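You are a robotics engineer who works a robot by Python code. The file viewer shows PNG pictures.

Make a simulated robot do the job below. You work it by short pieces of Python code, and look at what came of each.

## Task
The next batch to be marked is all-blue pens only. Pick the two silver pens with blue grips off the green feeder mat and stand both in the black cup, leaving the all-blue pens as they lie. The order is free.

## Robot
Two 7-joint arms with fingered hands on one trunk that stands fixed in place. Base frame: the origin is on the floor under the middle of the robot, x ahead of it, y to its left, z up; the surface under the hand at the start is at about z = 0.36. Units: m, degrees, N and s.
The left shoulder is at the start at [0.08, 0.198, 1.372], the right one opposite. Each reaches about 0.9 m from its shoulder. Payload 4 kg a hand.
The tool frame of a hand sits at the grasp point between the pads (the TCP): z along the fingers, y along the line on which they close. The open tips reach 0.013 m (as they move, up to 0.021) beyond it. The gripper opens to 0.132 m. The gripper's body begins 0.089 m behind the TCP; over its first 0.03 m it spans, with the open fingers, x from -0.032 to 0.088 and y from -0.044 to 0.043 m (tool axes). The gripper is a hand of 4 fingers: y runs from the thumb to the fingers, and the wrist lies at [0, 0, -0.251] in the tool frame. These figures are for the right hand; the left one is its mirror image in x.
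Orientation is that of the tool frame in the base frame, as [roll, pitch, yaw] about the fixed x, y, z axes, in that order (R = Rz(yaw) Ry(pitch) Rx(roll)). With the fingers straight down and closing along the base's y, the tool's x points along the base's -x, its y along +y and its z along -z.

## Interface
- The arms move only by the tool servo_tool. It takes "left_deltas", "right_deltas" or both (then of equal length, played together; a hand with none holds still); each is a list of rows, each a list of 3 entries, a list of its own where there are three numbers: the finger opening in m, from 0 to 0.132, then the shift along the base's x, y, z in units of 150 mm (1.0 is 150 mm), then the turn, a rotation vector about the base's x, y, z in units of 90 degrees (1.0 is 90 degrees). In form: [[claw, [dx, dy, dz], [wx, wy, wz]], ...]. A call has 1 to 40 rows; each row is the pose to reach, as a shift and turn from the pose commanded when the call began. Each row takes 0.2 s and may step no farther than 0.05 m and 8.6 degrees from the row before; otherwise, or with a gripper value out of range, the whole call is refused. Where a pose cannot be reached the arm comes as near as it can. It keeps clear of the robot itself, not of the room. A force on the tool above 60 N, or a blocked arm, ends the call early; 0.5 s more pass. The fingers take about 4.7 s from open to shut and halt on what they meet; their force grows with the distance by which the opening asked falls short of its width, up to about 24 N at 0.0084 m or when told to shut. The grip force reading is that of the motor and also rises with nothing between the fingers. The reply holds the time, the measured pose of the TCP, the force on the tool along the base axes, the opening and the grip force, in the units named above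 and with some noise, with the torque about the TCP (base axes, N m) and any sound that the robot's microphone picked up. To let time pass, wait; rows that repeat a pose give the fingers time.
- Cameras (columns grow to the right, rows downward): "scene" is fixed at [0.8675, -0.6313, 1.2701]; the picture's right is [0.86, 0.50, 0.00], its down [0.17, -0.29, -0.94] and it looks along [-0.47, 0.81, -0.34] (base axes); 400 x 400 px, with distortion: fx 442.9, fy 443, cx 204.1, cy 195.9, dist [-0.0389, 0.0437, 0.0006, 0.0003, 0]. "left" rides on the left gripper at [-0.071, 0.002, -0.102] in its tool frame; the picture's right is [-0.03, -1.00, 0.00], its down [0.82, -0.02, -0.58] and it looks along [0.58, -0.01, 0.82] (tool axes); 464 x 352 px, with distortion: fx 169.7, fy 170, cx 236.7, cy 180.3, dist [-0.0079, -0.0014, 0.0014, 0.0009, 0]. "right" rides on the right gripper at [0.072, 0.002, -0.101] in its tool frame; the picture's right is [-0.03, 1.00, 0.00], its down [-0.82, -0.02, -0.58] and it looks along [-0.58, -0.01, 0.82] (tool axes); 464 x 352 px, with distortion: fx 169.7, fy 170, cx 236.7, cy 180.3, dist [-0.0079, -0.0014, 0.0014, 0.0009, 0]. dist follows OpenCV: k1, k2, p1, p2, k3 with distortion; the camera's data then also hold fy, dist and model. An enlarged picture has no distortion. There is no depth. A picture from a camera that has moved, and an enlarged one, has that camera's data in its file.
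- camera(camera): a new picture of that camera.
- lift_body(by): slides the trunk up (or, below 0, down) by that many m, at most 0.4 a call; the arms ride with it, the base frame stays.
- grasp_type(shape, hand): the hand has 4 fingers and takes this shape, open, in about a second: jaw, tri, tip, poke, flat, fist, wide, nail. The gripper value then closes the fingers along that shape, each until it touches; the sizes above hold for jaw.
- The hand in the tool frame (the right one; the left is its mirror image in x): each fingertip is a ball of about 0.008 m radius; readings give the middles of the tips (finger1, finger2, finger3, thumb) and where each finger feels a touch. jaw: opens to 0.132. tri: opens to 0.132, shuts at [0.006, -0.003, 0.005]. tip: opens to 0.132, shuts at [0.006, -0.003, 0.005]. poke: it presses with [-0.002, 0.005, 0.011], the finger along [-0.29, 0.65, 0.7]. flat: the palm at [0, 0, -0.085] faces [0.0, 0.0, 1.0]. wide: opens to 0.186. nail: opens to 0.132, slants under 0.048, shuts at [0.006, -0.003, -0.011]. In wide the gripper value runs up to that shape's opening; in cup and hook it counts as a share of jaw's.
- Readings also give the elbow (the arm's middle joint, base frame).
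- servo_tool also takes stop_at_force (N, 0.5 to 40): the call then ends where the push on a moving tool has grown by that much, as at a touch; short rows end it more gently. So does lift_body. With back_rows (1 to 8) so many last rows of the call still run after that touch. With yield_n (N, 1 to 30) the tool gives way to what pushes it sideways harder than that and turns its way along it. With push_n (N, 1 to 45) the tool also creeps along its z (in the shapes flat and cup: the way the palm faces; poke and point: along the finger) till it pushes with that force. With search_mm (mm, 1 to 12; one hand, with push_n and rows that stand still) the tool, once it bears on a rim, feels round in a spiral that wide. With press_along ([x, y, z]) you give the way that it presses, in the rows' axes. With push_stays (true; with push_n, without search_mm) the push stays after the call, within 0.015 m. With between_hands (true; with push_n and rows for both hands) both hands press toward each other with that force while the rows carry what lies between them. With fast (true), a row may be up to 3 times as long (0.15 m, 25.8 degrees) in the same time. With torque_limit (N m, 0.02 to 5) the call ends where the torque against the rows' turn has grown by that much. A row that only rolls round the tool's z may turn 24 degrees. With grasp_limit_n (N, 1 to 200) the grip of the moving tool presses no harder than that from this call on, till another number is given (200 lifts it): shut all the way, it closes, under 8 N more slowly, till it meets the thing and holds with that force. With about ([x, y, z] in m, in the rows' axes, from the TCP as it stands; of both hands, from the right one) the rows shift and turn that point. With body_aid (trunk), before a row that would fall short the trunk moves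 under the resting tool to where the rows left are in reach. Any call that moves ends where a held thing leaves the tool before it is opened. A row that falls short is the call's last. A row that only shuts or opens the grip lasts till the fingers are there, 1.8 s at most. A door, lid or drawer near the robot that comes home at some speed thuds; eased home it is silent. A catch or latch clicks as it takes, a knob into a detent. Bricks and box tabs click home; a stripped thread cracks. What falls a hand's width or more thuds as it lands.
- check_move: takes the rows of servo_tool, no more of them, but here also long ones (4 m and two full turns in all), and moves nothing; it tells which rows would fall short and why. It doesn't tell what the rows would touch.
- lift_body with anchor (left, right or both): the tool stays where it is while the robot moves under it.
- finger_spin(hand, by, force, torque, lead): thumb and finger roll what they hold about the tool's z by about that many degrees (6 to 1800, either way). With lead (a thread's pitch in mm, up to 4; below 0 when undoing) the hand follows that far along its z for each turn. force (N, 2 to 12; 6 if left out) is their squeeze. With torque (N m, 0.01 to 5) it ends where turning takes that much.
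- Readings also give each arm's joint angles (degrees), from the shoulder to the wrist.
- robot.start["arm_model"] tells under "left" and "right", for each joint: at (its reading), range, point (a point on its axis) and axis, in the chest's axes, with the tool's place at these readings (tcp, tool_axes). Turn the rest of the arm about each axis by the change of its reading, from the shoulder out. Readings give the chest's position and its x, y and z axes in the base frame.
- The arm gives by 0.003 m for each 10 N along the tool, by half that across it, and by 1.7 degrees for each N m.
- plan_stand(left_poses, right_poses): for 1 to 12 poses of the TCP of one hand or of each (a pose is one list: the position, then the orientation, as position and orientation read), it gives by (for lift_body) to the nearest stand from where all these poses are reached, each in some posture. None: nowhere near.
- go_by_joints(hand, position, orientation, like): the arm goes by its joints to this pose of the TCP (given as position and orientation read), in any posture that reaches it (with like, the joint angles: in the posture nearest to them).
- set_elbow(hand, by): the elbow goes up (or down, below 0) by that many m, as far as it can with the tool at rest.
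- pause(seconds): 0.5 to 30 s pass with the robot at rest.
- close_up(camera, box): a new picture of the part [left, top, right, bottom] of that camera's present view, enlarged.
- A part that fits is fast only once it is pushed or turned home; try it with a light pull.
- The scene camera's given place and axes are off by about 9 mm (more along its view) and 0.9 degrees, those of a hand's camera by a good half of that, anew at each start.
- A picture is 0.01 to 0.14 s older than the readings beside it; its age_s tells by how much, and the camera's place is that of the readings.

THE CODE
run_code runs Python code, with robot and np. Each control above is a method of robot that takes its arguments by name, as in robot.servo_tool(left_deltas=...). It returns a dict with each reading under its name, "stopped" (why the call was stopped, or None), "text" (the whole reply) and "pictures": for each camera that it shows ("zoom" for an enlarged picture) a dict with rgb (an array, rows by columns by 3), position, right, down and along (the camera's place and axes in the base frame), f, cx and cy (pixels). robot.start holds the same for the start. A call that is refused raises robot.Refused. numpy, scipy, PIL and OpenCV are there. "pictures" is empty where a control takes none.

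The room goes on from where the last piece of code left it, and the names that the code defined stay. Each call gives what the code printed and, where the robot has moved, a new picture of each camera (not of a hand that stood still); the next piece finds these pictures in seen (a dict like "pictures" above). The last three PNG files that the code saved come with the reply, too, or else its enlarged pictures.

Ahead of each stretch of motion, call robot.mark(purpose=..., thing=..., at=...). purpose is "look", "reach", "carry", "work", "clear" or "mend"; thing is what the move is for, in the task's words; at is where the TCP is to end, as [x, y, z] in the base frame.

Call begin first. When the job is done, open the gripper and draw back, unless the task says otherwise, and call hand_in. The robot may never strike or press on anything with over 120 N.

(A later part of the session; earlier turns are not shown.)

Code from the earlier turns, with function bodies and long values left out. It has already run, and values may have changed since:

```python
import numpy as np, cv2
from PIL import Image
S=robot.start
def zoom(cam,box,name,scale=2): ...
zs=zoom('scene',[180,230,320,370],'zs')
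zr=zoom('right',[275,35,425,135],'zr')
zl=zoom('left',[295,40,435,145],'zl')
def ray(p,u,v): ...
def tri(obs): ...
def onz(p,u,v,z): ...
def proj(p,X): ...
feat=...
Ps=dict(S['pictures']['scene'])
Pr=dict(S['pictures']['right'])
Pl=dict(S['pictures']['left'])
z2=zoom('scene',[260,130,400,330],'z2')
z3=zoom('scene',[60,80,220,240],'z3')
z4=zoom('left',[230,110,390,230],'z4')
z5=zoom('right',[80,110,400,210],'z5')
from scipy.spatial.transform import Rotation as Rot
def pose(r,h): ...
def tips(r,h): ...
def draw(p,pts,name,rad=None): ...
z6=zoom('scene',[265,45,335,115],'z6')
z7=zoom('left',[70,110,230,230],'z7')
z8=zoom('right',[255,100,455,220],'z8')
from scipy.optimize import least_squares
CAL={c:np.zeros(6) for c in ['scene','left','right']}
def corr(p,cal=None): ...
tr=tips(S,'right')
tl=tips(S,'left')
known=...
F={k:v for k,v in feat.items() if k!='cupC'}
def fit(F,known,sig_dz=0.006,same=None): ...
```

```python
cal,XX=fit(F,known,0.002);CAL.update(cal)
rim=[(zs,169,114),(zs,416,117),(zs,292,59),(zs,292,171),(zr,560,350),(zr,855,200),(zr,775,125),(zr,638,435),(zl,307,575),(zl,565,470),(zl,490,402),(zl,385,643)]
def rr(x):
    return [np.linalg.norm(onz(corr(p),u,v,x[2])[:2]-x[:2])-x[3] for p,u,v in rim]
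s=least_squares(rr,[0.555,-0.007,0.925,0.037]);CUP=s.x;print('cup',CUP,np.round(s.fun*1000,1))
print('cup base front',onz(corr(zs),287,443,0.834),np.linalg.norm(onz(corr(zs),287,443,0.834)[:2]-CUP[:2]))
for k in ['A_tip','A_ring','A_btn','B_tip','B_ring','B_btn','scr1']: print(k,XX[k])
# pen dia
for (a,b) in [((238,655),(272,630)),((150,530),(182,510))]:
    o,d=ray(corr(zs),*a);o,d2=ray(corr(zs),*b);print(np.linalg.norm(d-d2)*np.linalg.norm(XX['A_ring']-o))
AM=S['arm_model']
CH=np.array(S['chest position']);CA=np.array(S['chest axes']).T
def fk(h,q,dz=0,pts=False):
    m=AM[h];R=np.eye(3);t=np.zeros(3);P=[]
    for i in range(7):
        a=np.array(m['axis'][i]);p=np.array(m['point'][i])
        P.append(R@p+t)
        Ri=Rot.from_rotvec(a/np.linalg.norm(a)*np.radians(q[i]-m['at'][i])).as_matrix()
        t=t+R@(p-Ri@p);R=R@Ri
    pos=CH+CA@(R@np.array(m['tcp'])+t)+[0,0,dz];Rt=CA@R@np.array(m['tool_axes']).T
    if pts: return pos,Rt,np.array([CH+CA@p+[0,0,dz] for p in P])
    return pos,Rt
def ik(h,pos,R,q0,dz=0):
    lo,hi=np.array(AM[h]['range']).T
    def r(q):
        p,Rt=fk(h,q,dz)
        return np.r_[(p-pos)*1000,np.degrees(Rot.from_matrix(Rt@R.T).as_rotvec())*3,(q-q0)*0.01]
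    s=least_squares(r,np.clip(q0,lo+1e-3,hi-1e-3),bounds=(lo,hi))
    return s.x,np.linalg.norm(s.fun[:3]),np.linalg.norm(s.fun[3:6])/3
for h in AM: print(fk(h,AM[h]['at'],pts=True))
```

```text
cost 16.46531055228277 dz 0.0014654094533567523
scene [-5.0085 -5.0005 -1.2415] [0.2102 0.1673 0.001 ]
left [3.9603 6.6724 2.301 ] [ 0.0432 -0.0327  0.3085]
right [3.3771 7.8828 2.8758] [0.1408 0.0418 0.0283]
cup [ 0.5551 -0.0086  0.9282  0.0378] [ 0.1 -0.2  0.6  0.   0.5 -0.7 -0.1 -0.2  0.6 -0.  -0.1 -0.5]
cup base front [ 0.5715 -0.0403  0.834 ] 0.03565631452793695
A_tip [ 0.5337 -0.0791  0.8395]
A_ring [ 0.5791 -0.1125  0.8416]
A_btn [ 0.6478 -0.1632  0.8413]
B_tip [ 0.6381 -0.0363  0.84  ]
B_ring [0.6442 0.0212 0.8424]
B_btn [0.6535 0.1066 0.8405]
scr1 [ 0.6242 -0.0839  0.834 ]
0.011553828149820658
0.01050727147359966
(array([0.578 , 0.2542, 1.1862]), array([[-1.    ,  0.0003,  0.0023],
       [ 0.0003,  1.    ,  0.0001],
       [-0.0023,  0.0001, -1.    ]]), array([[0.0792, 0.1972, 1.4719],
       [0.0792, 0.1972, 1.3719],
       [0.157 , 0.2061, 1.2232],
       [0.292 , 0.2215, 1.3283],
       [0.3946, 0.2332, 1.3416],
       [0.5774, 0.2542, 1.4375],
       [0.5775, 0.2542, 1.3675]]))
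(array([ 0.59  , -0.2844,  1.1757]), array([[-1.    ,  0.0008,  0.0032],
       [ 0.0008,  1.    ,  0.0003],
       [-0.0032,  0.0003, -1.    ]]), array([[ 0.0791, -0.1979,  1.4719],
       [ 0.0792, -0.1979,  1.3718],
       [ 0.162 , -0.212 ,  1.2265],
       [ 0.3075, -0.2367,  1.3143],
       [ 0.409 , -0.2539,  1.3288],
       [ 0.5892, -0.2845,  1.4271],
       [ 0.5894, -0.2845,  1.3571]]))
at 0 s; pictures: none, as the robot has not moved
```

```python
MAT=0.834
def Rh(head,tilt):
    # right hand: camera towards the pen's tip; 'head' is the way the fingers point once tilted
    return (Rot.from_euler('z',head,degrees=True)*Rot.from_euler('y',-tilt,degrees=True)).as_matrix()@np.diag([-1,1,-1.])
PIN=np.array([0.006,-0.003,-0.011])
def pen(k):
    t,b=XX[k+'_tip'],XX[k+'_btn'];d=b-t;d[2]=0;d/=np.linalg.norm(d)
    return t,d,np.degrees(np.arctan2(d[1],d[0]))
def path_ik(way,q0,dz,n=12,show=True):
    q=np.array(q0,float)
    for (p0,h0,t0),(p1,h1,t1) in zip(way[:-1],way[1:]):
        worst=0;jump=0;cl=9
        for s in np.linspace(0,1,n+1)[1:]:
            qn,e,er=ik('right',np.array(p0)*(1-s)+np.array(p1)*s,Rh(h0*(1-s)+h1*s,t0*(1-s)+t1*s),q,dz)
            jump=max(jump,abs(qn-q).max());q=qn;worst=max(worst,e,er)
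            pos,R,P=fk('right',q,dz,True)
            L=np.concatenate([np.linspace(a,b,15) for a,b in zip(P[1:],list(P[2:])+[pos-0.09*R[:,2]])])
            cl=min(cl,np.hypot(L[:,0]-0.44,L[:,2]-0.885).min())
        if show: print('  ',np.round(p1,3),round(h1),t1,'q',np.round(q),'err %.1f jump %.0f rail %.3f'%(worst,jump,cl),'elb',np.round(P[3],2))
    return q
tA,dA,hA=pen('A');tB,dB,hB=pen('B');print(hA,hB)
gA=tA+0.095*dA;gB=tB+0.095*dB
for dz in [-0.1,-0.15,-0.2]:
  for hc in [25,60]:
    print('dz',dz,'hc',hc)
    p0=np.array(S['right_position'])+[0,0,dz]
    c=np.r_[CUP[:2],0]
    way=[(p0,0,0),(gA+[0,0,0.08],hA,0),(gA,hA,0),(gA+[0,0,0.1],hA,0),(c+[0,0,1.06],hc,72),(c+[0,0,0.945],hc,72),(c+[0,0,1.02],hc,60),(gB+[0,0,0.15],hB,0),(gB,hB,0),(gB+[0,0,0.15],hB,0),(c+[0,0,1.06],hB,72),(c+[0,0,0.945],hB,72)]
    path_ik(way,AM['right']['at'],dz)
```

```text
0 q [ -7.  28.  33.  55. 114. 155.  67.] err 0.0 jump 7 rail 0.198 elb [ 0.32 -0.17  1.07]
   [ 0.61  -0.136  0.84 ] -36 0 q [ -7.  30.  17.  59. 129. 135.  83.] err 0.0 jump 2 rail 0.150 elb [ 0.31 -0.17  1.04]
   [ 0.61  -0.136  0.94 ] -36 0 q [ -7.  27.  38.  51. 111. 158.  64.] err 0.0 jump 2 rail 0.154 elb [ 0.32 -0.17  1.09]
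   [ 0.555 -0.009  1.06 ] 25 72 q [-19.   5.  -8. 141. 164.  78.  63.] err 0.1 jump 38 rail 0.206 elb [ 0.12 -0.18  0.94]
   [ 0.555 -0.009  0.945] 25 72 q [-23.  -3. -12. 130. 164.  50.  78.] err 3.8 jump 4 rail 0.096 elb [ 0.06 -0.21  0.93]
   [ 0.555 -0.009  1.02 ] 25 60 q [-19.  10.  -8. 138. 157.  95.  58.] err 3.5 jump 4 rail 0.104 elb [ 0.14 -0.18  0.94]
   [0.648 0.058 0.99 ] 84 0 q [-24.  74. -14.  50. 125. 142. -25.] err 0.0 jump 12 rail 0.183 elb [ 0.38 -0.06  1.17]
   [0.648 0.058 0.84 ] 84 0 q [-24.  74. -12.  19. 151.  96.   1.] err 0.9 jump 8 rail 0.212 elb [ 0.38 -0.06  1.18]
   [0.648 0.058 0.99 ] 84 0 q [-24.  62.  17.  26. 131. 133. -19.] err 0.0 jump 6 rail 0.216 elb [ 0.37 -0.07  1.2 ]
   [ 0.555 -0.009  1.06 ] 84 72 q [  0.  43. -12. 108. 164. 164. -31.] err 23.3 jump 46 rail 0.184 elb [ 0.31 -0.2   1.02]
   [ 0.555 -0.009  0.945] 84 72 q [  3.  40. -12.  89. 164. 164. -51.] err 30.1 jump 2 rail 0.144 elb [ 0.3  -0.21  1.01]
dz -0.1 hc 60
   [ 0.61  -0.136  0.92 ] -36 0 q [ -7.  28.  33.  55. 114. 155.  67.] err 0.0 jump 7 rail 0.198 elb [ 0.32 -0.17  1.07]
   [ 0.61  -0.136  0.84 ] -36 0 q [ -7.  30.  17.  59. 129. 135.  83.] err 0.0 jump 2 rail 0.150 elb [ 0.31 -0.17  1.04]
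   [ 0.61  -0.136  0.94 ] -36 0 q [ -7.  27.  38.  51. 111. 158.  64.] err 0.0 jump 2 rail 0.154 elb [ 0.32 -0.17  1.09]
   [ 0.555 -0.009  1.06 ] 60 72 q [ -8.  29. -12. 135. 164. 132.  17.] err 21.9 jump 51 rail 0.199 elb [ 0.24 -0.18  0.97]
   [ 0.555 -0.009  0.945] 60 72 q [-13.  17. -12. 130. 164. 112.  24.] err 29.5 jump 2 rail 0.152 elb [ 0.18 -0.18  0.95]
   [ 0.555 -0.009  1.02 ] 60 60 q [ -7.  28. -12. 129. 164. 134.  10.] err 28.3 jump 3 rail 0.159 elb [ 0.24 -0.18  0.97]
   [0.648 0.058 0.99 ] 84 0 q [-24.  76. -18.  52. 125. 141. -24.] err 10.3 jump 12 rail 0.175 elb [ 0.38 -0.06  1.17]
   [0.648 0.058 0.84 ] 84 0 q [-24.  74. -12.  19. 151.  96.   1.] err 0.9 jump 9 rail 0.212 elb [ 0.38 -0.06  1.18]
   [0.648 0.058 0.99 ] 84 0 q [-24.  62.  17.  26. 131. 133. -19.] err 0.0 jump 6 rail 0.216 elb [ 0.37 -0.07  1.2 ]
   [ 0.555 -0.009  1.06 ] 84 72 q [  0.  43. -12. 108. 164. 164. -31.] err 23.3 jump 46 rail 0.184 elb [ 0.31 -0.2   1.02]
   [ 0.555 -0.009  0.945] 84 72 q [  3.  40. -12.  89. 164. 164. -51.] err 30.1 jump 2 rail 0.144 elb [ 0.3  -0.21  1.01]
dz -0.15 hc 25
   [ 0.61  -0.136  0.92 ] -36 0 q [ -7.  27.  47.  44. 107. 163.  60.] err 0.0 jump 5 rail 0.189 elb [ 0.33 -0.17  1.06]
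   [ 0.61  -0.136  0.84 ] -36 0 q [ -7.  28.  27.  57. 121. 147.  74.] err 0.0 jump 2 rail 0.129 elb [ 0.32 -0.17  1.01]
   [ 0.61  -0.136  0.94 ] -36 0 q [ -7.  27.  53.  38. 106. 164.  59.] err 0.0 jump 3 rail 0.134 elb [ 0.33 -0.17  1.08]
   [ 0.555 -0.009  1.06 ] 25 72 q [-19. -15.  39. 118. 162.  83.  62.] err 0.0 jump 11 rail 0.202 elb [ 0.13 -0.18  0.92]
   [ 0.555 -0.009  0.945] 25 72 q [-22.   1. -12. 136. 164.  63.  71.] err 2.6 jump 21 rail 0.097 elb [ 0.08 -0.2   0.88]
   [ 0.555 -0.009  1.02 ] 25 60 q [-19.  16.  -6. 140. 150. 109.  52.] err 2.1 jump 4 rail 0.104 elb [ 0.18 -0.16  0.9 ]
   [0.648 0.058 0.99 ] 84 0 q [-24.  69.   7.  37. 120. 148. -30.] err 0.0 jump 18 rail 0.155 elb [ 0.38 -0.06  1.16]
   [0.648 0.058 0.84 ] 84 0 q [-24.  67.  -8.  36. 141. 117.  -9.] err 0.0 jump 3 rail 0.189 elb [ 0.37 -0.07  1.1 ]
   [0.648 0.058 0.99 ] 84 0 q [-24.  69.   8.  36. 120. 148. -29.] err 0.0 jump 3 rail 0.194 elb [ 0.38 -0.06  1.16]
   [ 0.555 -0.009  1.06 ] 84 72 q [ -0.  46. -12. 113. 164. 164. -23.] err 22.5 jump 33 rail 0.151 elb [ 0.32 -0.2   0.99]
   [ 0.555 -0.009  0.945] 84 72 q [  2.  41. -12.  99. 164. 164. -42.] err 25.0 jump 2 rail 0.116 elb [ 0.3  -0.2   0.96]
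dz -0.15 hc 60
   [ 0.61  -0.136  0.92 ] -36 0 q [ -7.  27.  47.  44. 107. 163.  60.] err 0.0 jump 5 rail 0.189 elb [ 0.33 -0.17  1.06]
   [ 0.61  -0.136  0.84 ] -36 0 q [ -7.  28.  27.  57. 121. 147.  74.] err 0.0 jump 2 rail 0.129 elb [ 0.32 -0.17  1.01]
   [ 0.61  -0.136  0.94 ] -36 0 q [ -7.  27.  53.  38. 106. 164.  59.] err 0.0 jump 3 rail 0.134 elb [ 0.33 -0.17  1.08]
   [ 0.555 -0.009  1.06 ] 60 72 q [ -6.  35. -12. 136. 164. 139.  17.] err 18.8 jump 52 rail 0.165 elb [ 0.27 -0.18  0.94]
   [ 0.555 -0.009  0.945] 60 72 q [-10.  22. -12. 133. 164. 122.  20.] err 26.1 jump 2 rail 0.149 elb [ 0.2  -0.18  0.91]
   [ 0.555 -0.009  1.02 ] 60 60 q [ -5.  33. -12. 130. 164. 141.  10.] err 24.9 jump 2 rail 0.154 elb [ 0.26 -0.18  0.94]
   [0.648 0.058 0.99 ] 84 0 q [-24.  83. -23.  53. 117. 151. -32.] err 11.7 jump 13 rail 0.144 elb [ 0.38 -0.06  1.15]
   [0.648 0.058 0.84 ] 84 0 q [-24.  73. -20.  41. 141. 116.  -8.] err 0.0 jump 4 rail 0.190 elb [ 0.37 -0.07  1.1 ]
   [0.648 0.058 0.99 ] 84 0 q [-24.  83. -23.  53. 117. 151. -32.] err 0.0 jump 4 rail 0.194 elb [ 0.38 -0.06  1.15]
   [ 0.555 -0.009  1.06 ] 84 72 q [ -0.  46. -12. 113. 164. 164. -23.] err 22.5 jump 14 rail 0.151 elb [ 0.32 -0.2   0.99]
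   [ 0.555 -0.009  0.945] 84 72 q [  2.  41. -12.  99. 164. 164. -42.] err 25.0 jump 2 rail 0.116 elb [ 0.3  -0.2   0.96]
dz -0.2 hc 25
   [ 0.61  -0.136  0.92 ] -36 0 q [ -7.  29.  61.  29. 106. 164.  59.] err 0.0 jump 5 rail 0.188 elb [ 0.33 -0.17  1.06]
   [ 0.61  -0.136  0.84 ] -36 0 q [ -7.  26.  44.  45. 115. 153.  69.] err 0.0 jump 2 rail 0.120 elb [ 0.32 -0.17  1.  ]
   [ 0.61  -0.136  0.94 ] -36 0 q [ -7.  30.  65.  22. 106. 164.  59.] err 0.0 jump 2 rail 0.127 elb [ 0.33 -0.17  1.08]
   [ 0.555 -0.009  1.06 ] 25 72 q [-19. -18.  56. 110. 160.  90.  60.] err 0.0 jump 11 rail 0.201 elb [ 0.15 -0.17  0.9 ]
   [ 0.555 -0.009  0.945] 25 72 q [-20.   6. -12. 142. 164.  75.  65.] err 0.8 jump 17 rail 0.096 elb [ 0.11 -0.19  0.83]
   [ 0.555 -0.009  1.02 ] 25 60 q [-19.  22.  -2. 140. 142. 124.  45.] err 0.1 jump 4 rail 0.103 elb [ 0.23 -0.15  0.87]
   [0.648 0.058 0.99 ] 84 0 q [-24.  73.  16.  24. 119. 149. -30.] err 0.0 jump 19 rail 0.128 elb [ 0.38 -0.06  1.16]
   [0.648 0.058 0.84 ] 84 0 q [-24.  63.   4.  35. 134. 128. -15.] err 0.0 jump 3 rail 0.165 elb [ 0.37 -0.07  1.06]
   [0.648 0.058 0.99 ] 84 0 q [-24.  73.  16.  23. 120. 148. -30.] err 0.0 jump 2 rail 0.172 elb [ 0.38 -0.06  1.16]
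   [ 0.555 -0.009  1.06 ] 84 72 q [ -1.  50. -12. 117. 164. 164. -16.] err 22.0 jump 26 rail 0.120 elb [ 0.34 -0.19  0.96]
   [ 0.555 -0.009  0.945] 84 72 q [  1.  42. -12. 106. 164. 164. -33.] err 23.7 jump 2 rail 0.091 elb [ 0.31 -0.2   0.92]
dz -0.2 hc 60
   [ 0.61  -0.136  0.92 ] -36 0 q [ -7.  29.  61.  29. 106. 164.  59.] err 0.0 jump 5 rail 0.188 elb [ 0.33 -0.17  1.06]
   [ 0.61  -0.136  0.84 ] -36 0 q [ -7.  26.  44.  45. 115. 153.  69.] err 0.0 jump 2 rail 0.120 elb [ 0.32 -0.17  1.  ]
   [ 0.61  -0.136  0.94 ] -36 0 q [ -7.  30.  65.  22. 106. 164.  59.] err 0.0 jump 2 rail 0.127 elb [ 0.33 -0.17  1.08]
   [ 0.555 -0.009  1.06 ] 60 72 q [ -5.  41. -12. 136. 164. 145.  17.] err 16.0 jump 79 rail 0.131 elb [ 0.3  -0.18  0.92]
   [ 0.555 -0.009  0.945] 60 72 q [ -8.  27. -12. 135. 164. 130.  18.] err 22.8 jump 1 rail 0.131 elb [ 0.23 -0.18  0.87]
   [ 0.555 -0.009  1.02 ] 60 60 q [ -4.  39. -12. 131. 164. 147.  10.] err 21.6 jump 2 rail 0.124 elb [ 0.29 -0.18  0.91]
   [0.648 0.058 0.99 ] 84 0 q [-24.  90. -24.  51. 110. 160. -40.] err 29.7 jump 19 rail 0.116 elb [ 0.39 -0.06  1.14]
   [0.648 0.058 0.84 ] 84 0 q [-24.  74. -20.  49. 133. 130. -16.] err 0.0 jump 3 rail 0.161 elb [ 0.37 -0.07  1.06]
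   [0.648 0.058 0.99 ] 84 0 q [-24.  91. -26.  52. 110. 159. -39.] err 0.0 jump 3 rail 0.167 elb [ 0.39 -0.06  1.14]
   [ 0.555 -0.009  1.06 ] 84 72 q [ -1.  50. -12. 117. 164. 164. -16.] err 29.5 jump 18 rail 0.120 elb [ 0.34 -0.19  0.96]
   [ 0.555 -0.009  0.945] 84 72 q [  1.  42. -12. 106. 164. 164. -33.] err 23.7 jump 2 rail 0.091 elb [ 0.31 -0.2   0.92]
at 0 s; pictures: none, as the robot has not moved
```

```python
def ikm(h,pos,R,q0,dz=0,w=0.02):
    lo,hi=np.array(AM[h]['range']).T
    mid=np.array([0,25,30,75,120,110,0.])
    def r(q):
        p,Rt=fk(h,q,dz)
        return np.r_[(p-pos)*1000,np.degrees(Rot.from_matrix(Rt@R.T).as_rotvec())*3,(q-mid)*w*np.array([.3,.5,.7,.5,1,.5,.1])]
    s=least_squares(r,np.clip(q0,lo+1e-3,hi-1e-3),bounds=(lo,hi))
    return s.x,np.linalg.norm(s.fun[:3]),np.linalg.norm(s.fun[3:6])/3
c=np.r_[CUP[:2],0]
for tilt in [65,78]:
  for hd in [-36,-20,-5,10,25]:
    for z in [1.06,0.95]:
        q,e,er=ikm('right',c+[0,0,z],Rh(hd,tilt),[-25,0,20,110,140,70,80],-0.13)
        print(tilt,hd,z,np.round(q),round(e,1),round(er,1),np.round(fk('right',q,-0.13,True)[2][3],2))
```

```text
65 -36 1.06 [-48.   8.  43.  78.  68. 127.  97.] 0.0 0.0 [ 0.2  -0.07  1.  ]
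65 -36 0.95 [-48.   4.  34.  77.  76. 117. 116.] 0.0 0.0 [ 0.17 -0.09  0.96]
65 -20 1.06 [-46.   1.  38.  97.  87. 114.  91.] 0.0 0.0 [ 0.18 -0.1   0.97]
65 -20 0.95 [-46.  -5.  30.  94.  93. 100. 112.] 0.0 0.0 [ 0.14 -0.13  0.94]
65 -5 1.06 [-40.  -3.  34. 111. 107. 104.  83.] 0.0 0.0 [ 0.16 -0.13  0.95]
65 -5 0.95 [-40. -11.  27. 106. 113.  85. 105.] 0.0 0.0 [ 0.12 -0.17  0.93]
65 10 1.06 [-31.  -5.  30. 120. 131.  98.  72.] 0.0 0.0 [ 0.15 -0.15  0.94]
65 10 0.95 [-31. -15.  24. 114. 138.  72.  90.] 0.0 0.0 [ 0.09 -0.19  0.92]
65 25 1.06 [-19.  -3.  25. 125. 156.  98.  57.] 0.0 0.0 [ 0.16 -0.17  0.93]
65 25 0.95 [-20.   3. -11. 135. 164.  74.  65.] 0.7 0.8 [ 0.1  -0.19  0.9 ]
78 -36 1.06 [-50.   8.  34.  83.  64. 115. 108.] 0.0 0.0 [ 0.18 -0.07  0.97]
78 -36 0.95 [-50.   4.  28.  75.  67. 109. 128.] 0.0 0.0 [ 0.16 -0.1   0.95]
78 -20 1.06 [-48.  -2.  31. 100.  84.  98. 106.] 0.0 0.0 [ 0.15 -0.12  0.95]
78 -20 0.95 [-48.  -6.  25.  92.  84.  89. 128.] 0.0 0.0 [ 0.13 -0.15  0.93]
78 -5 1.06 [-42.  -9.  29. 113. 106.  83. 101.] 0.0 0.0 [ 0.13 -0.15  0.93]
78 -5 0.95 [-42. -15.  23. 104. 103.  68. 125.] 0.0 0.0 [ 0.09 -0.19  0.92]
78 10 1.06 [-32. -13.  26. 122. 135.  71.  88.] 0.0 0.0 [ 0.11 -0.18  0.92]
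78 10 0.95 [-32. -22.  24. 110. 133.  47. 110.] 0.0 0.0 [ 0.06 -0.21  0.92]
78 25 1.06 [-20.   7. -11. 144. 164.  73.  66.] 1.1 1.2 [ 0.12 -0.18  0.9 ]
78 25 0.95 [-23.  -4. -11. 132. 164.  45.  81.] 4.1 4.2 [ 0.06 -0.21  0.9 ]
at 0 s; pictures: none, as the robot has not moved
```

```python
robot.mark(purpose='reach',thing='silver pen with blue grip (the one beside the cup)',at=[0.648,0.06,0.835])
r=robot.grasp_type(shape='nail',hand='left');print(r['text'])
z9=zoom('scene',[240,0,380,140],'z9')
p=robot.camera(camera='left')['pictures']['left'];Image.fromarray(p['rgb']).resize((928,704),Image.LANCZOS).save('l.png')
```

```text
time_s: 0.9
left_position: [0.5842, 0.2553, 1.1844]
left_orientation: [-180.0, -0.1, 180.0]
left_contact_force: [-0.2, -0.2, 0.5]
left_wrist_torque: [0.0, -0.03, -0.02]
left_finger_gap: 0.1318
left_finger_force: 0.0
left_shape: nail
left_fingertips: [[-0.0183, 0.0742, 0.0057], [0.0179, 0.0739, 0.0056], [0.0177, -0.0741, 0.0053], [-0.0176, -0.0741, 0.0053]]
left_joint angles: [6.6, 28.0, 87.7, 1.8, 108.1, 161.4, -168.5]
left_elbow: [0.295, 0.2231, 1.3317]
right_position: [0.5949, -0.2835, 1.1731]
right_orientation: [-180.0, -0.2, -179.9]
right_contact_force: [0.2, 0.1, 0.3]
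right_wrist_torque: [-0.01, 0.02, -0.03]
right_finger_gap: 0.1316
right_finger_force: 0.0
right_shape: jaw
right_fingertips: [[0.0179, 0.0737, 0.0051], [-0.0185, 0.0739, 0.0046], [-0.0186, -0.0742, 0.0056], [0.0183, -0.0743, 0.0044]]
right_joint angles: [9.6, 30.2, 78.5, 9.5, 105.7, 164.1, 6.1]
right_elbow: [0.3087, -0.2364, 1.3166]
trunk travel left (down, up): [-0.782, 0.058]
chest position: [0.0036, -0.0005, 1.3717]
chest axes: [[1.0, 0.0, -0.0032], [0.0, 1.0, 0.0001], [0.0032, -0.0001, 1.0]]
z9 2.82 times; it has an f, cx and cy of its own (400, 400, 3) 1250.2 -101.1 557.7
at 1 s; pictures: scene, z9.png, l.png
```

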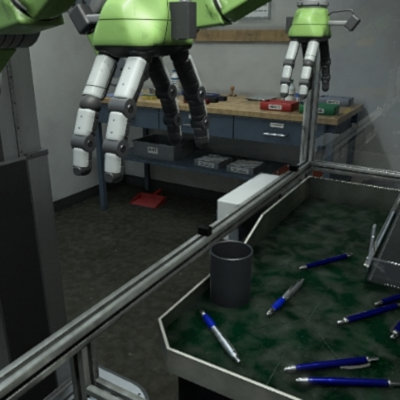

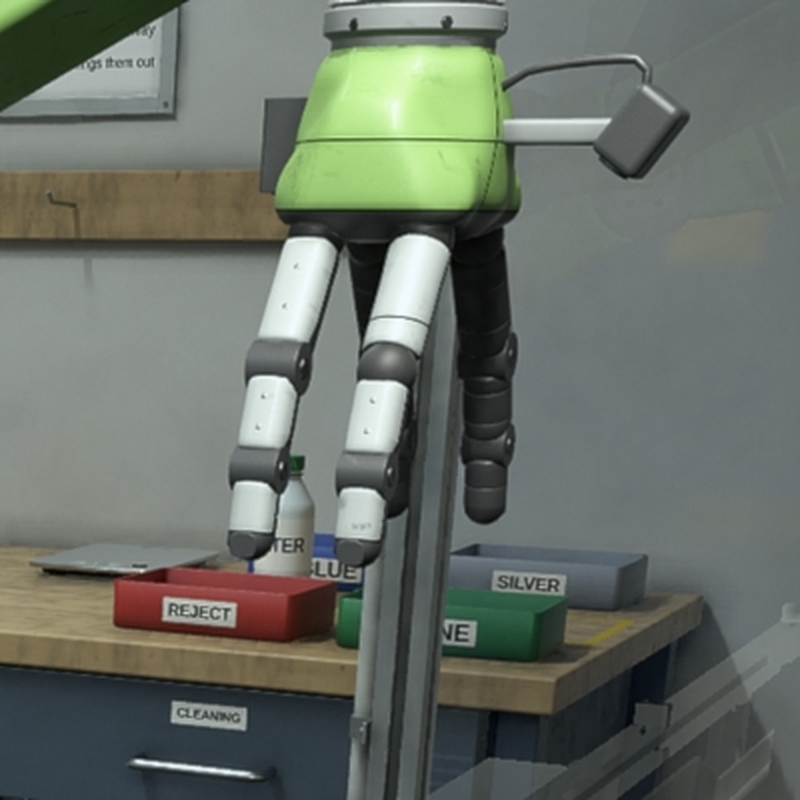

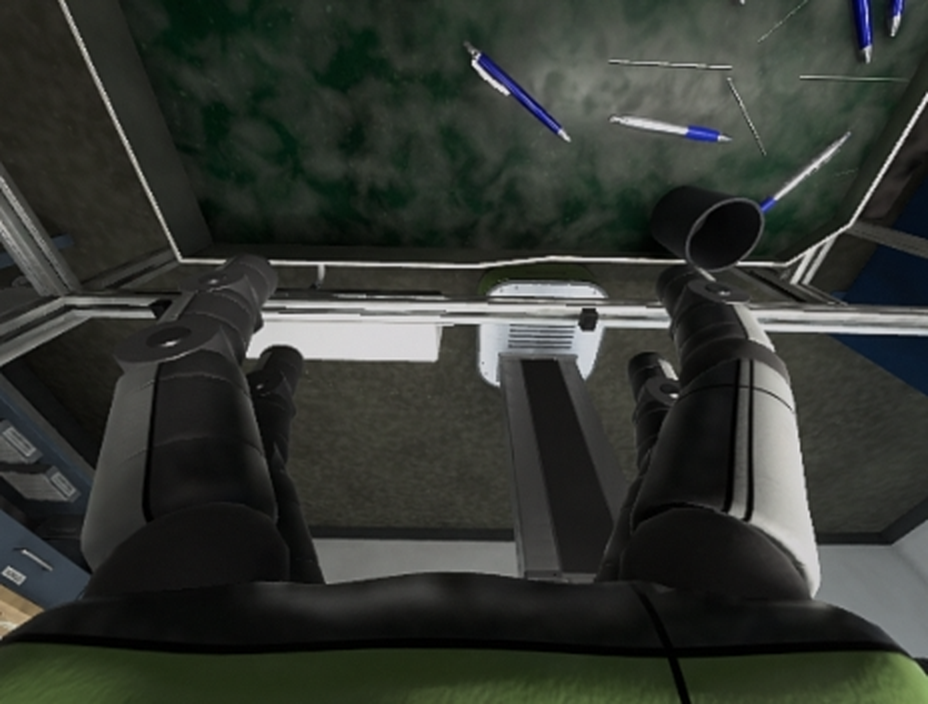

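```python
def path_ik(h,way,q0,dz,n=12):
    q=np.array(q0,float)
    for (p0,h0,t0),(p1,h1,t1) in zip(way[:-1],way[1:]):
        worst=0;jump=0;cl=9
        for s in np.linspace(0,1,n+1)[1:]:
            qn,e,er=ikm(h,np.array(p0)*(1-s)+np.array(p1)*s,Rh(h0*(1-s)+h1*s,t0*(1-s)+t1*s),q,dz)
            jump=max(jump,abs(qn-q).max());q=qn;worst=max(worst,e,er)
            pos,R,P=fk(h,q,dz,True)
            L=np.concatenate([np.linspace(a,b,15) for a,b in zip(P[1:],list(P[2:])+[pos-0.09*R[:,2]])])
            cl=min(cl,np.hypot(L[:,0]-0.44,L[:,2]-0.885).min())
        print('  ',np.round(p1,3),round(h1),t1,'q',np.round(q),'err %.1f jump %.0f rail %.3f'%(worst,jump,cl),'elb',np.round(P[3],2))
for dz in [-0.1,-0.14]:
    print(dz)
    p0=np.array(S['left_position'])+[0,0,dz]
    way=[(p0,0,0),(gB+[0,0,0.12],hB,0),(gB-[0,0,0.008],hB,0),(gB+[0,0,0.1],hB,0),(c+[0,0,1.06],15,75),(c+[0,0,0.95],15,75),(c+[0,0,1.02],10,55),(gA+[0,0,0.12],hA,0),(gA-[0,0,0.008],hA,0),(gA+[0,0,0.1],hA,0),(c+[0,0,1.06],-5,75),(c+[0,0,0.95],-5,75)]
    path_ik('left',way,AM['left']['at'],dz)
def eul(R): return [float(a) for a in Rot.from_matrix(R).as_euler('xyz',degrees=True)]
print(robot.plan_stand(left_poses=[[float(a) for a in p]+eul(Rh(h,t)) for p,h,t in way[1:]])['text'])
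print('hopper',tri([(corr(z2),628,541),(corr(z8),641,372)]),tri([(corr(z2),660,379),(corr(z8),772,449)]))
```

```text
-0.1
   [0.648 0.058 0.96 ] 84 0 q [-14.  45.  26.  41. 122. 146. -51.] err 0.0 jump 12 rail 0.249 elb [0.36 0.13 1.13]
   [0.648 0.058 0.832] 84 0 q [-14.  45.  11.  39. 141. 117. -32.] err 0.0 jump 3 rail 0.179 elb [0.35 0.13 1.09]
   [0.648 0.058 0.94 ] 84 0 q [-14.  44.  23.  42. 124. 142. -48.] err 0.0 jump 2 rail 0.182 elb [0.36 0.13 1.12]
   [ 0.555 -0.009  1.06 ] 15 75 q [-48.  -4.  31. 100.  90.  94. -72.] err 0.0 jump 10 rail 0.201 elb [0.14 0.13 0.97]
   [ 0.555 -0.009  0.95 ] 15 75 q [-48.  -8.  25.  91.  90.  83. -50.] err 0.0 jump 2 rail 0.093 elb [0.12 0.15 0.95]
   [ 0.555 -0.009  1.02 ] 10 55 q [-41.  -2.  35. 100. 104. 111. -91.] err 0.0 jump 3 rail 0.102 elb [0.17 0.12 0.98]
   [ 0.61  -0.136  0.96 ] -36 0 q [ -32.   63.    9.   30.  134.  129. -140.] err 0.0 jump 13 rail 0.194 elb [0.35 0.03 1.18]
   [ 0.61  -0.136  0.832] -36 0 q [ -32.   73.  -12.   19.  152.   94. -123.] err 2.5 jump 6 rail 0.171 elb [0.35 0.02 1.17]
   [ 0.61  -0.136  0.94 ] -36 0 q [ -32.   63.    8.   30.  136.  125. -138.] err 1.6 jump 5 rail 0.174 elb [0.35 0.03 1.17]
   [ 0.555 -0.009  1.06 ] -5 75 q [-38. -13.  28. 115. 123.  75. -83.] err 0.0 jump 16 rail 0.200 elb [0.11 0.17 0.96]
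   [ 0.555 -0.009  0.95 ] -5 75 q [-38. -18.  24. 104. 119.  55. -60.] err 0.0 jump 2 rail 0.093 elb [0.08 0.2  0.95]
-0.14
   [0.648 0.058 0.96 ] 84 0 q [-14.  46.  34.  35. 117. 151. -55.] err 0.0 jump 10 rail 0.240 elb [0.36 0.13 1.12]
   [0.648 0.058 0.832] 84 0 q [-14.  44.  15.  42. 135. 127. -38.] err 0.0 jump 2 rail 0.157 elb [0.35 0.13 1.06]
   [0.648 0.058 0.94 ] 84 0 q [-14.  45.  30.  38. 119. 149. -53.] err 0.0 jump 2 rail 0.161 elb [0.36 0.13 1.1 ]
   [ 0.555 -0.009  1.06 ] 15 75 q [-48.  -1.  33. 102.  89.  99. -80.] err 0.0 jump 12 rail 0.201 elb [0.16 0.11 0.94]
   [ 0.555 -0.009  0.95 ] 15 75 q [-48.  -7.  27.  95.  91.  87. -58.] err 0.0 jump 2 rail 0.093 elb [0.13 0.15 0.92]
   [ 0.555 -0.009  1.02 ] 10 55 q [-41.   0.  40.  99. 100. 117. -98.] err 0.0 jump 3 rail 0.102 elb [0.18 0.11 0.96]
   [ 0.61  -0.136  0.96 ] -36 0 q [ -32.   65.   12.   30.  129.  136. -145.] err 0.0 jump 13 rail 0.194 elb [0.35 0.03 1.16]
   [ 0.61  -0.136  0.832] -36 0 q [ -32.   68.   -3.   23.  146.  107. -128.] err 0.0 jump 4 rail 0.174 elb [0.35 0.03 1.13]
   [ 0.61  -0.136  0.94 ] -36 0 q [ -32.   64.   11.   30.  131.  132. -143.] err 0.0 jump 3 rail 0.176 elb [0.35 0.03 1.15]
   [ 0.555 -0.009  1.06 ] -5 75 q [-38.  -9.  30. 117. 122.  83. -91.] err 0.0 jump 15 rail 0.193 elb [0.13 0.16 0.92]
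   [ 0.555 -0.009  0.95 ] -5 75 q [-38. -17.  25. 109. 122.  62. -69.] err 0.0 jump 2 rail 0.093 elb [0.09 0.19 0.91]
by: None
hopper (array([0.7602, 0.1326, 0.8877]), [np.float64(0.4), np.float64(0.4)]) (array([0.7623, 0.1409, 0.9642]), [np.float64(0.9), np.float64(0.9)])
at 1 s; pictures: scene
```

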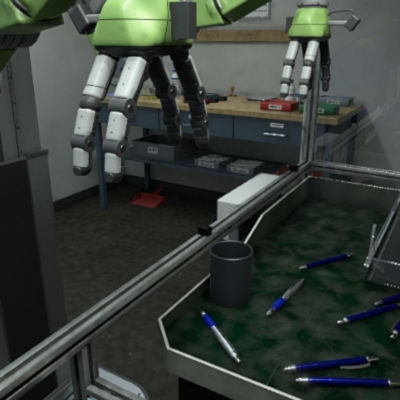

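```python
import time
def ps(h,L):
    r=robot.plan_stand(**{h+'_poses':[[float(a) for a in p]+eul(R) for p,R in L]});return r['text']
for p,h,t in way[1:]:
    t0=time.time();print(np.round(p,3),round(h),t,ps('left',[(p,Rh(h,t))]),round(time.time()-t0,1))
```

```text
[0.648 0.058 0.96 ] 84 0 by: -0.1 0.1
[0.648 0.058 0.832] 84 0 by: -0.3 0.1
[0.648 0.058 0.94 ] 84 0 by: -0.1 0.1
[ 0.555 -0.009  1.06 ] 15 75 by: 0.0 0.2
[ 0.555 -0.009  0.95 ] 15 75 by: 0.0 0.1
[ 0.555 -0.009  1.02 ] 10 55 by: 0.0 0.1
[ 0.61  -0.136  0.96 ] -36 0 by: None 0.1
[ 0.61  -0.136  0.832] -36 0 by: None 0.1
[ 0.61  -0.136  0.94 ] -36 0 by: None 0.1
[ 0.555 -0.009  1.06 ] -5 75 by: 0.0 0.1
[ 0.555 -0.009  0.95 ] -5 75 by: 0.0 0.1
at 1 s; pictures: scene
```

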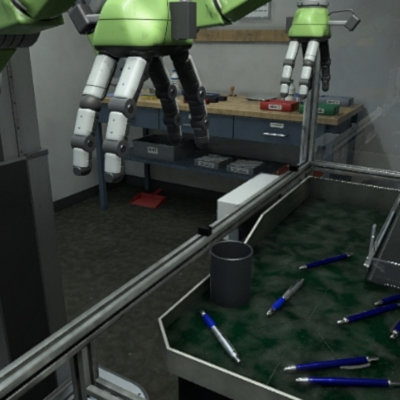

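```python
def rows_from(p0,R0,poses,claw):
    out=[]
    for i,(p,R) in enumerate(poses):
        cl=claw[i] if hasattr(claw,'__len__') else claw
        out.append([float(cl),[float(a) for a in (np.array(p)-p0)/0.15],[float(a) for a in Rot.from_matrix(R@R0.T).as_rotvec()/(np.pi/2)]])
    return out
def chk(h,way,dz,cur=None):
    p0,R0=pose(cur or S,h)
    rows=rows_from(p0,R0,[(np.array(p)-[0,0,dz],Rh(a,t)) for p,a,t in way],0.024)
    return robot.check_move(**{h+'_deltas':rows})['text']
wB=[(gB+[0,0,0.12],hB,0),(gB-[0,0,0.012],hB,0),(gB+[0,0,0.1],hB,0),(c+[0,0,1.06],15,75),(c+[0,0,0.95],15,75),(c+[0,0,1.02],10,55)]
wA=[(gA+[0,0,0.12],hA,0),(gA-[0,0,0.012],hA,0),(gA+[0,0,0.1],hA,0),(c+[0,0,1.06],-5,75),(c+[0,0,0.95],-5,75)]
wAr=[(gA+[0,0,0.12],hA+180,0),(gA-[0,0,0.012],hA+180,0),(gA+[0,0,0.1],hA+180,0),(c+[0,0,1.06],165,-75),(c+[0,0,0.95],165,-75)]
for dz in [-0.1,-0.15,-0.2]:
    print(dz,'L',chk('left',wB+wA,dz));print(dz,'R',chk('right',wAr,dz))
```

```text
-0.1 L left hand would fall short: row 8 (row 8: the arm is stretched; short by 0.016 m and 0.0 degrees; another posture of the arm reaches the last pose; with body_aid the robot looks for a place from which the rows are in reach)
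left fingertips at the last pose, as now bent (base frame): [[0.568, 0.064, 1.067], [0.559, 0.065, 1.032], [0.546, -0.083, 1.032], [0.555, -0.083, 1.067]]
-0.1 R every row is in reach
right fingertips at the last pose, as now bent (base frame): [[0.544, -0.083, 1.068], [0.534, -0.08, 1.033], [0.573, 0.063, 1.033], [0.582, 0.06, 1.068]]
-0.15 L every row is in reach
left fingertips at the last pose, as now bent (base frame): [[0.568, 0.064, 1.117], [0.559, 0.065, 1.082], [0.546, -0.083, 1.082], [0.555, -0.083, 1.117]]
-0.15 R every row is in reach
right fingertips at the last pose, as now bent (base frame): [[0.544, -0.083, 1.118], [0.534, -0.08, 1.083], [0.573, 0.063, 1.083], [0.582, 0.06, 1.118]]
-0.2 L every row is in reach
left fingertips at the last pose, as now bent (base frame): [[0.568, 0.064, 1.167], [0.559, 0.065, 1.132], [0.546, -0.083, 1.132], [0.555, -0.083, 1.167]]
-0.2 R every row is in reach
right fingertips at the last pose, as now bent (base frame): [[0.544, -0.083, 1.168], [0.534, -0.08, 1.133], [0.573, 0.063, 1.133], [0.582, 0.06, 1.168]]
at 1 s; pictures: scene
```

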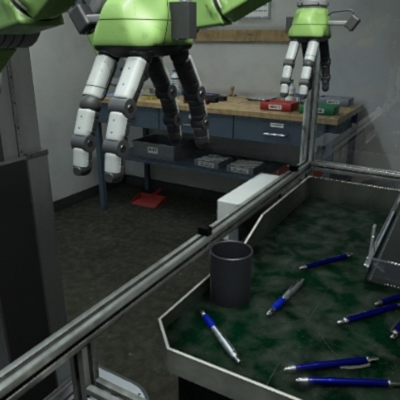

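```python
from scipy.spatial.transform import Slerp
from scipy.interpolate import PchipInterpolator
def brief(r,h='left'):
    print('t',r['time_s'],'stopped',r['stopped'])
    for l in r['text'].split('\n'):
        if not l.startswith(('right_' if h=='left' else 'left_','chest axes','time_s')): print(' ',l)
def line(p0,R0,p1,R1,step=0.03,ang=6.5,nmin=2):
    a=np.degrees(Rot.from_matrix(R1@R0.T).magnitude());d=np.linalg.norm(p1-p0)
    n=max(nmin,int(np.ceil(max(d/step,a/ang))))
    sl=Slerp([0,1],Rot.from_matrix([R0,R1]));u=np.arange(1,n+1)/n;s=0.5*u+0.5*(3*u**2-2*u**3)
    return [(p0+(p1-p0)*k,sl(min(k,1)).as_matrix()) for k in s]
def go(h,poses,claw,**kw):
    global cur
    p0,R0=pose(cur,h)
    cur=robot.servo_tool(**{h+'_deltas':rows_from(p0,R0,poses,claw)},**kw);brief(cur,h);return cur
PINL=np.array([-0.006,-0.003,-0.011])
RB=Rh(hB,0);gB=tB+0.09*dB
hov=gB-RB@PINL;hov[2]=0.955
robot.mark(purpose='reach',thing='silver pen with blue grip (the one beside the cup)',at=[float(a) for a in hov])
cur=robot.lift_body(by=-0.17);brief(cur)
go('left',line(*pose(cur,'left'),hov,RB),0.024)
```

```text
t 3.5 stopped None
  left_position: [0.5823, 0.2539, 1.0143]
  left_orientation: [-180.0, -0.1, 180.0]
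  left_contact_force: [-0.6, 0.2, -0.4]
  left_wrist_torque: [-0.01, 0.01, -0.03]
  left_finger_gap: 0.1318
  left_finger_force: 0.0
  left_shape: nail
  left_fingertips: [[-0.0183, 0.0742, 0.0057], [0.0179, 0.0739, 0.0056], [0.0177, -0.0741, 0.0053], [-0.0176, -0.0741, 0.0053]]
  left_joint angles: [6.5, 26.6, 86.8, 4.3, 107.3, 162.3, -169.3]
  left_elbow: [0.2959, 0.2223, 1.159]
  trunk travel left (down, up): [-0.612, 0.228]
  chest position: [0.004, -0.0001, 1.2074]
t 7.2 stopped None
  left_position: [0.6419, 0.048, 0.9558]
  left_orientation: [179.9, -0.1, -96.3]
  left_contact_force: [0.5, 0.8, 0.0]
  left_wrist_torque: [-0.01, 0.01, -0.03]
  left_finger_gap: 0.0242
  left_finger_force: 0.2
  left_shape: nail
  left_fingertips: [[-0.0176, 0.0201, -0.0103], [0.0186, 0.0198, -0.0119], [0.018, -0.0196, -0.0107], [-0.0168, -0.0205, -0.0114]]
  left_joint angles: [-14.8, 44.0, 45.5, 24.2, 118.0, 150.4, -53.6]
  left_elbow: [0.3532, 0.1265, 1.1184]
  left joints allow a turn about the tool's z of: [130.0, -230.0]
  trunk travel left (down, up): [-0.618, 0.222]
  chest position: [0.005, -0.0012, 1.2045]
at 7 s; pictures: scene, right, left
```

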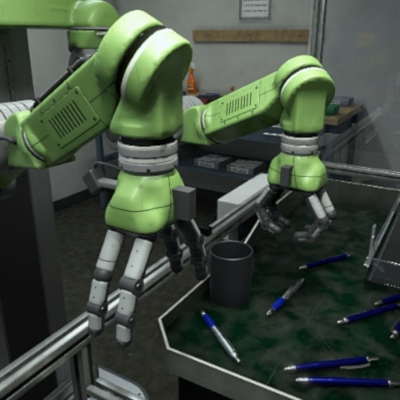

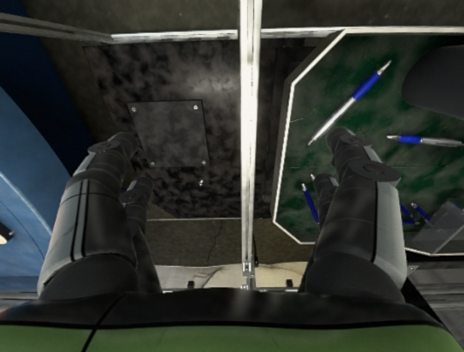

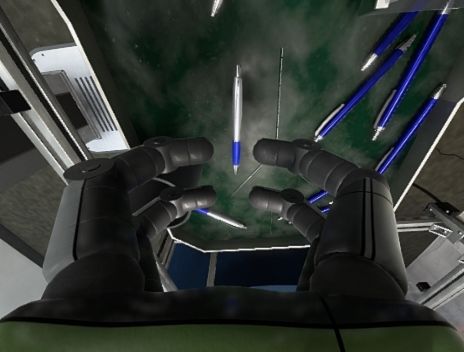

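```python
def zoom(cam,box,name,scale=2):
    r=robot.close_up(camera=cam,box=box); z=r['pictures']['zoom']
    im=Image.fromarray(z['rgb']); im.resize((im.width*scale,im.height*scale),Image.LANCZOS).save(name+'.png')
    z['scale']=scale;z['cam']=cam
    return z
a1=zoom('left',[150,55,330,225],'a1');a2=zoom('scene',[245,150,345,250],'a2');a3=zoom('right',[295,45,464,165],'a3')
draw(corr(a1),list(tips(cur,'left'))+[XX[k] for k in ['B_tip','B_ring','B_btn','A_btn']],'a1',0.008)
draw(corr(a2),tips(cur,'left'),'a2',0.008)
draw(corr(a3),[XX[k] for k in ['A_tip','A_ring','A_btn','B_tip','B_ring']],'a3')
cur1=cur
```

```text
at 7 s; pictures: a1.png, a2.png, a3.png
```

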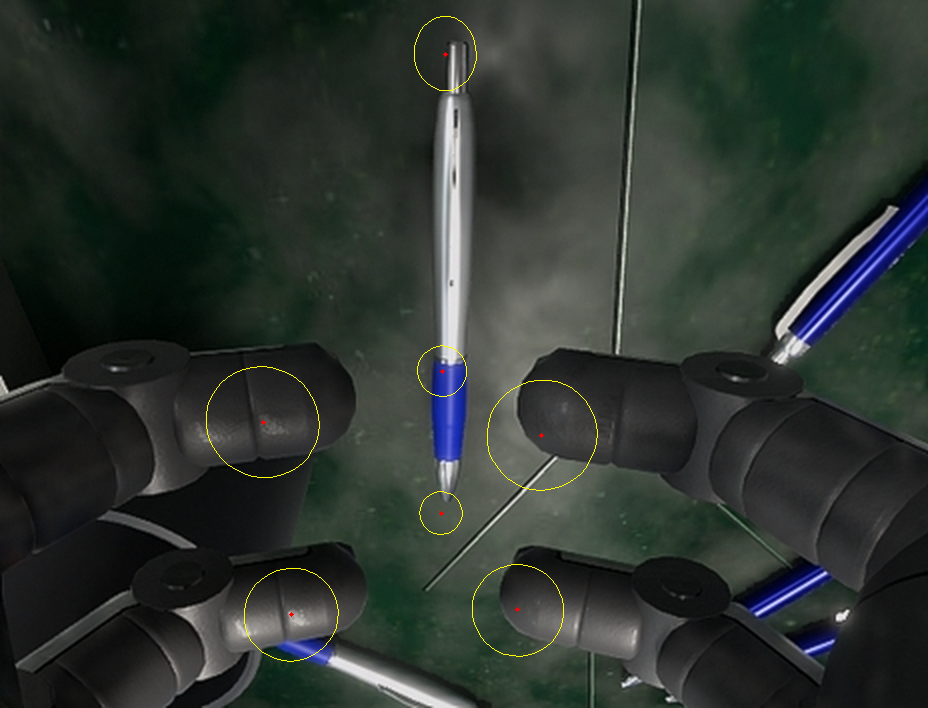

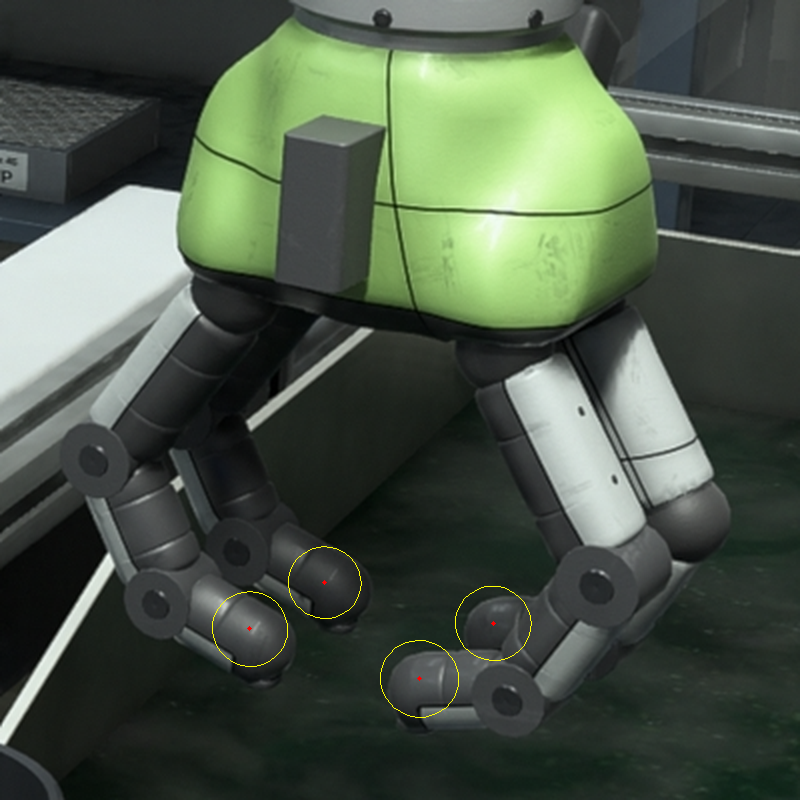

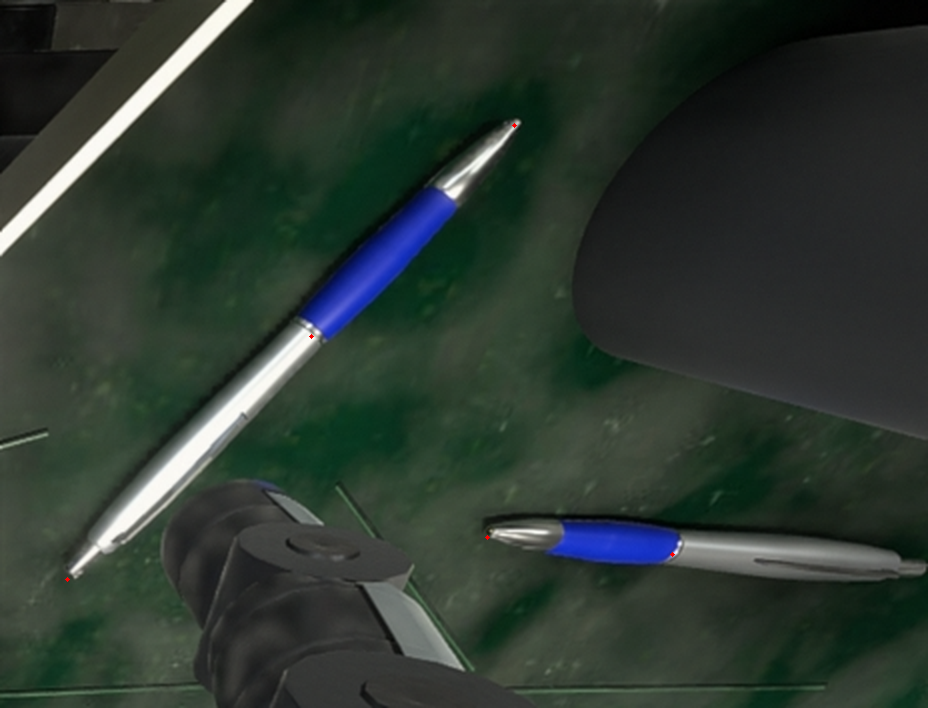

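```python
def intool(p,r,h):
    P,R=pose(r,h);return R.T@(p['position']-P),R.T@p['right'],R.T@p['down'],R.T@p['along']
print(intool(a1,cur,'left'));print(intool(z7,S,'left'));print(intool(seen['left'],cur,'left'))
print(a1['f'],a1['cx'],a1['cy'],a1['rgb'].shape)
b=dict(robot.camera(camera='left')['pictures']['left']);b['scale']=3;b['cam']='left'
print(intool(b,cur,'left'))
draw(corr(b),list(tips(cur,'left'))+[XX[k] for k in ['B_tip','B_ring','B_btn','A_btn']],'b',0.008)
draw(corr(Pl),list(tips(S,'left')),'b0',0.008)
```

```text
(array([-0.0718, -0.002 , -0.1008]), array([-0.0239, -0.9997, -0.0004]), array([ 0.8161, -0.0194, -0.5777]), array([ 0.5776, -0.0142,  0.8163]))
(array([-0.0702,  0.0031, -0.1022]), array([-0.0246, -0.9997,  0.0009]), array([ 0.8157, -0.0206, -0.5781]), array([ 0.5779, -0.0136,  0.816 ]))
(array([-0.0718, -0.002 , -0.1008]), array([-0.0239, -0.9997, -0.0004]), array([ 0.8161, -0.0194, -0.5777]), array([ 0.5776, -0.0142,  0.8163]))
351.2 225.4 262.0 (354, 464, 3)
(array([-0.0718, -0.002 , -0.1008]), array([-0.0239, -0.9997, -0.0004]), array([ 0.8161, -0.0194, -0.5777]), array([ 0.5776, -0.0142,  0.8163]))
at 7 s; pictures: b.png, b0.png
```

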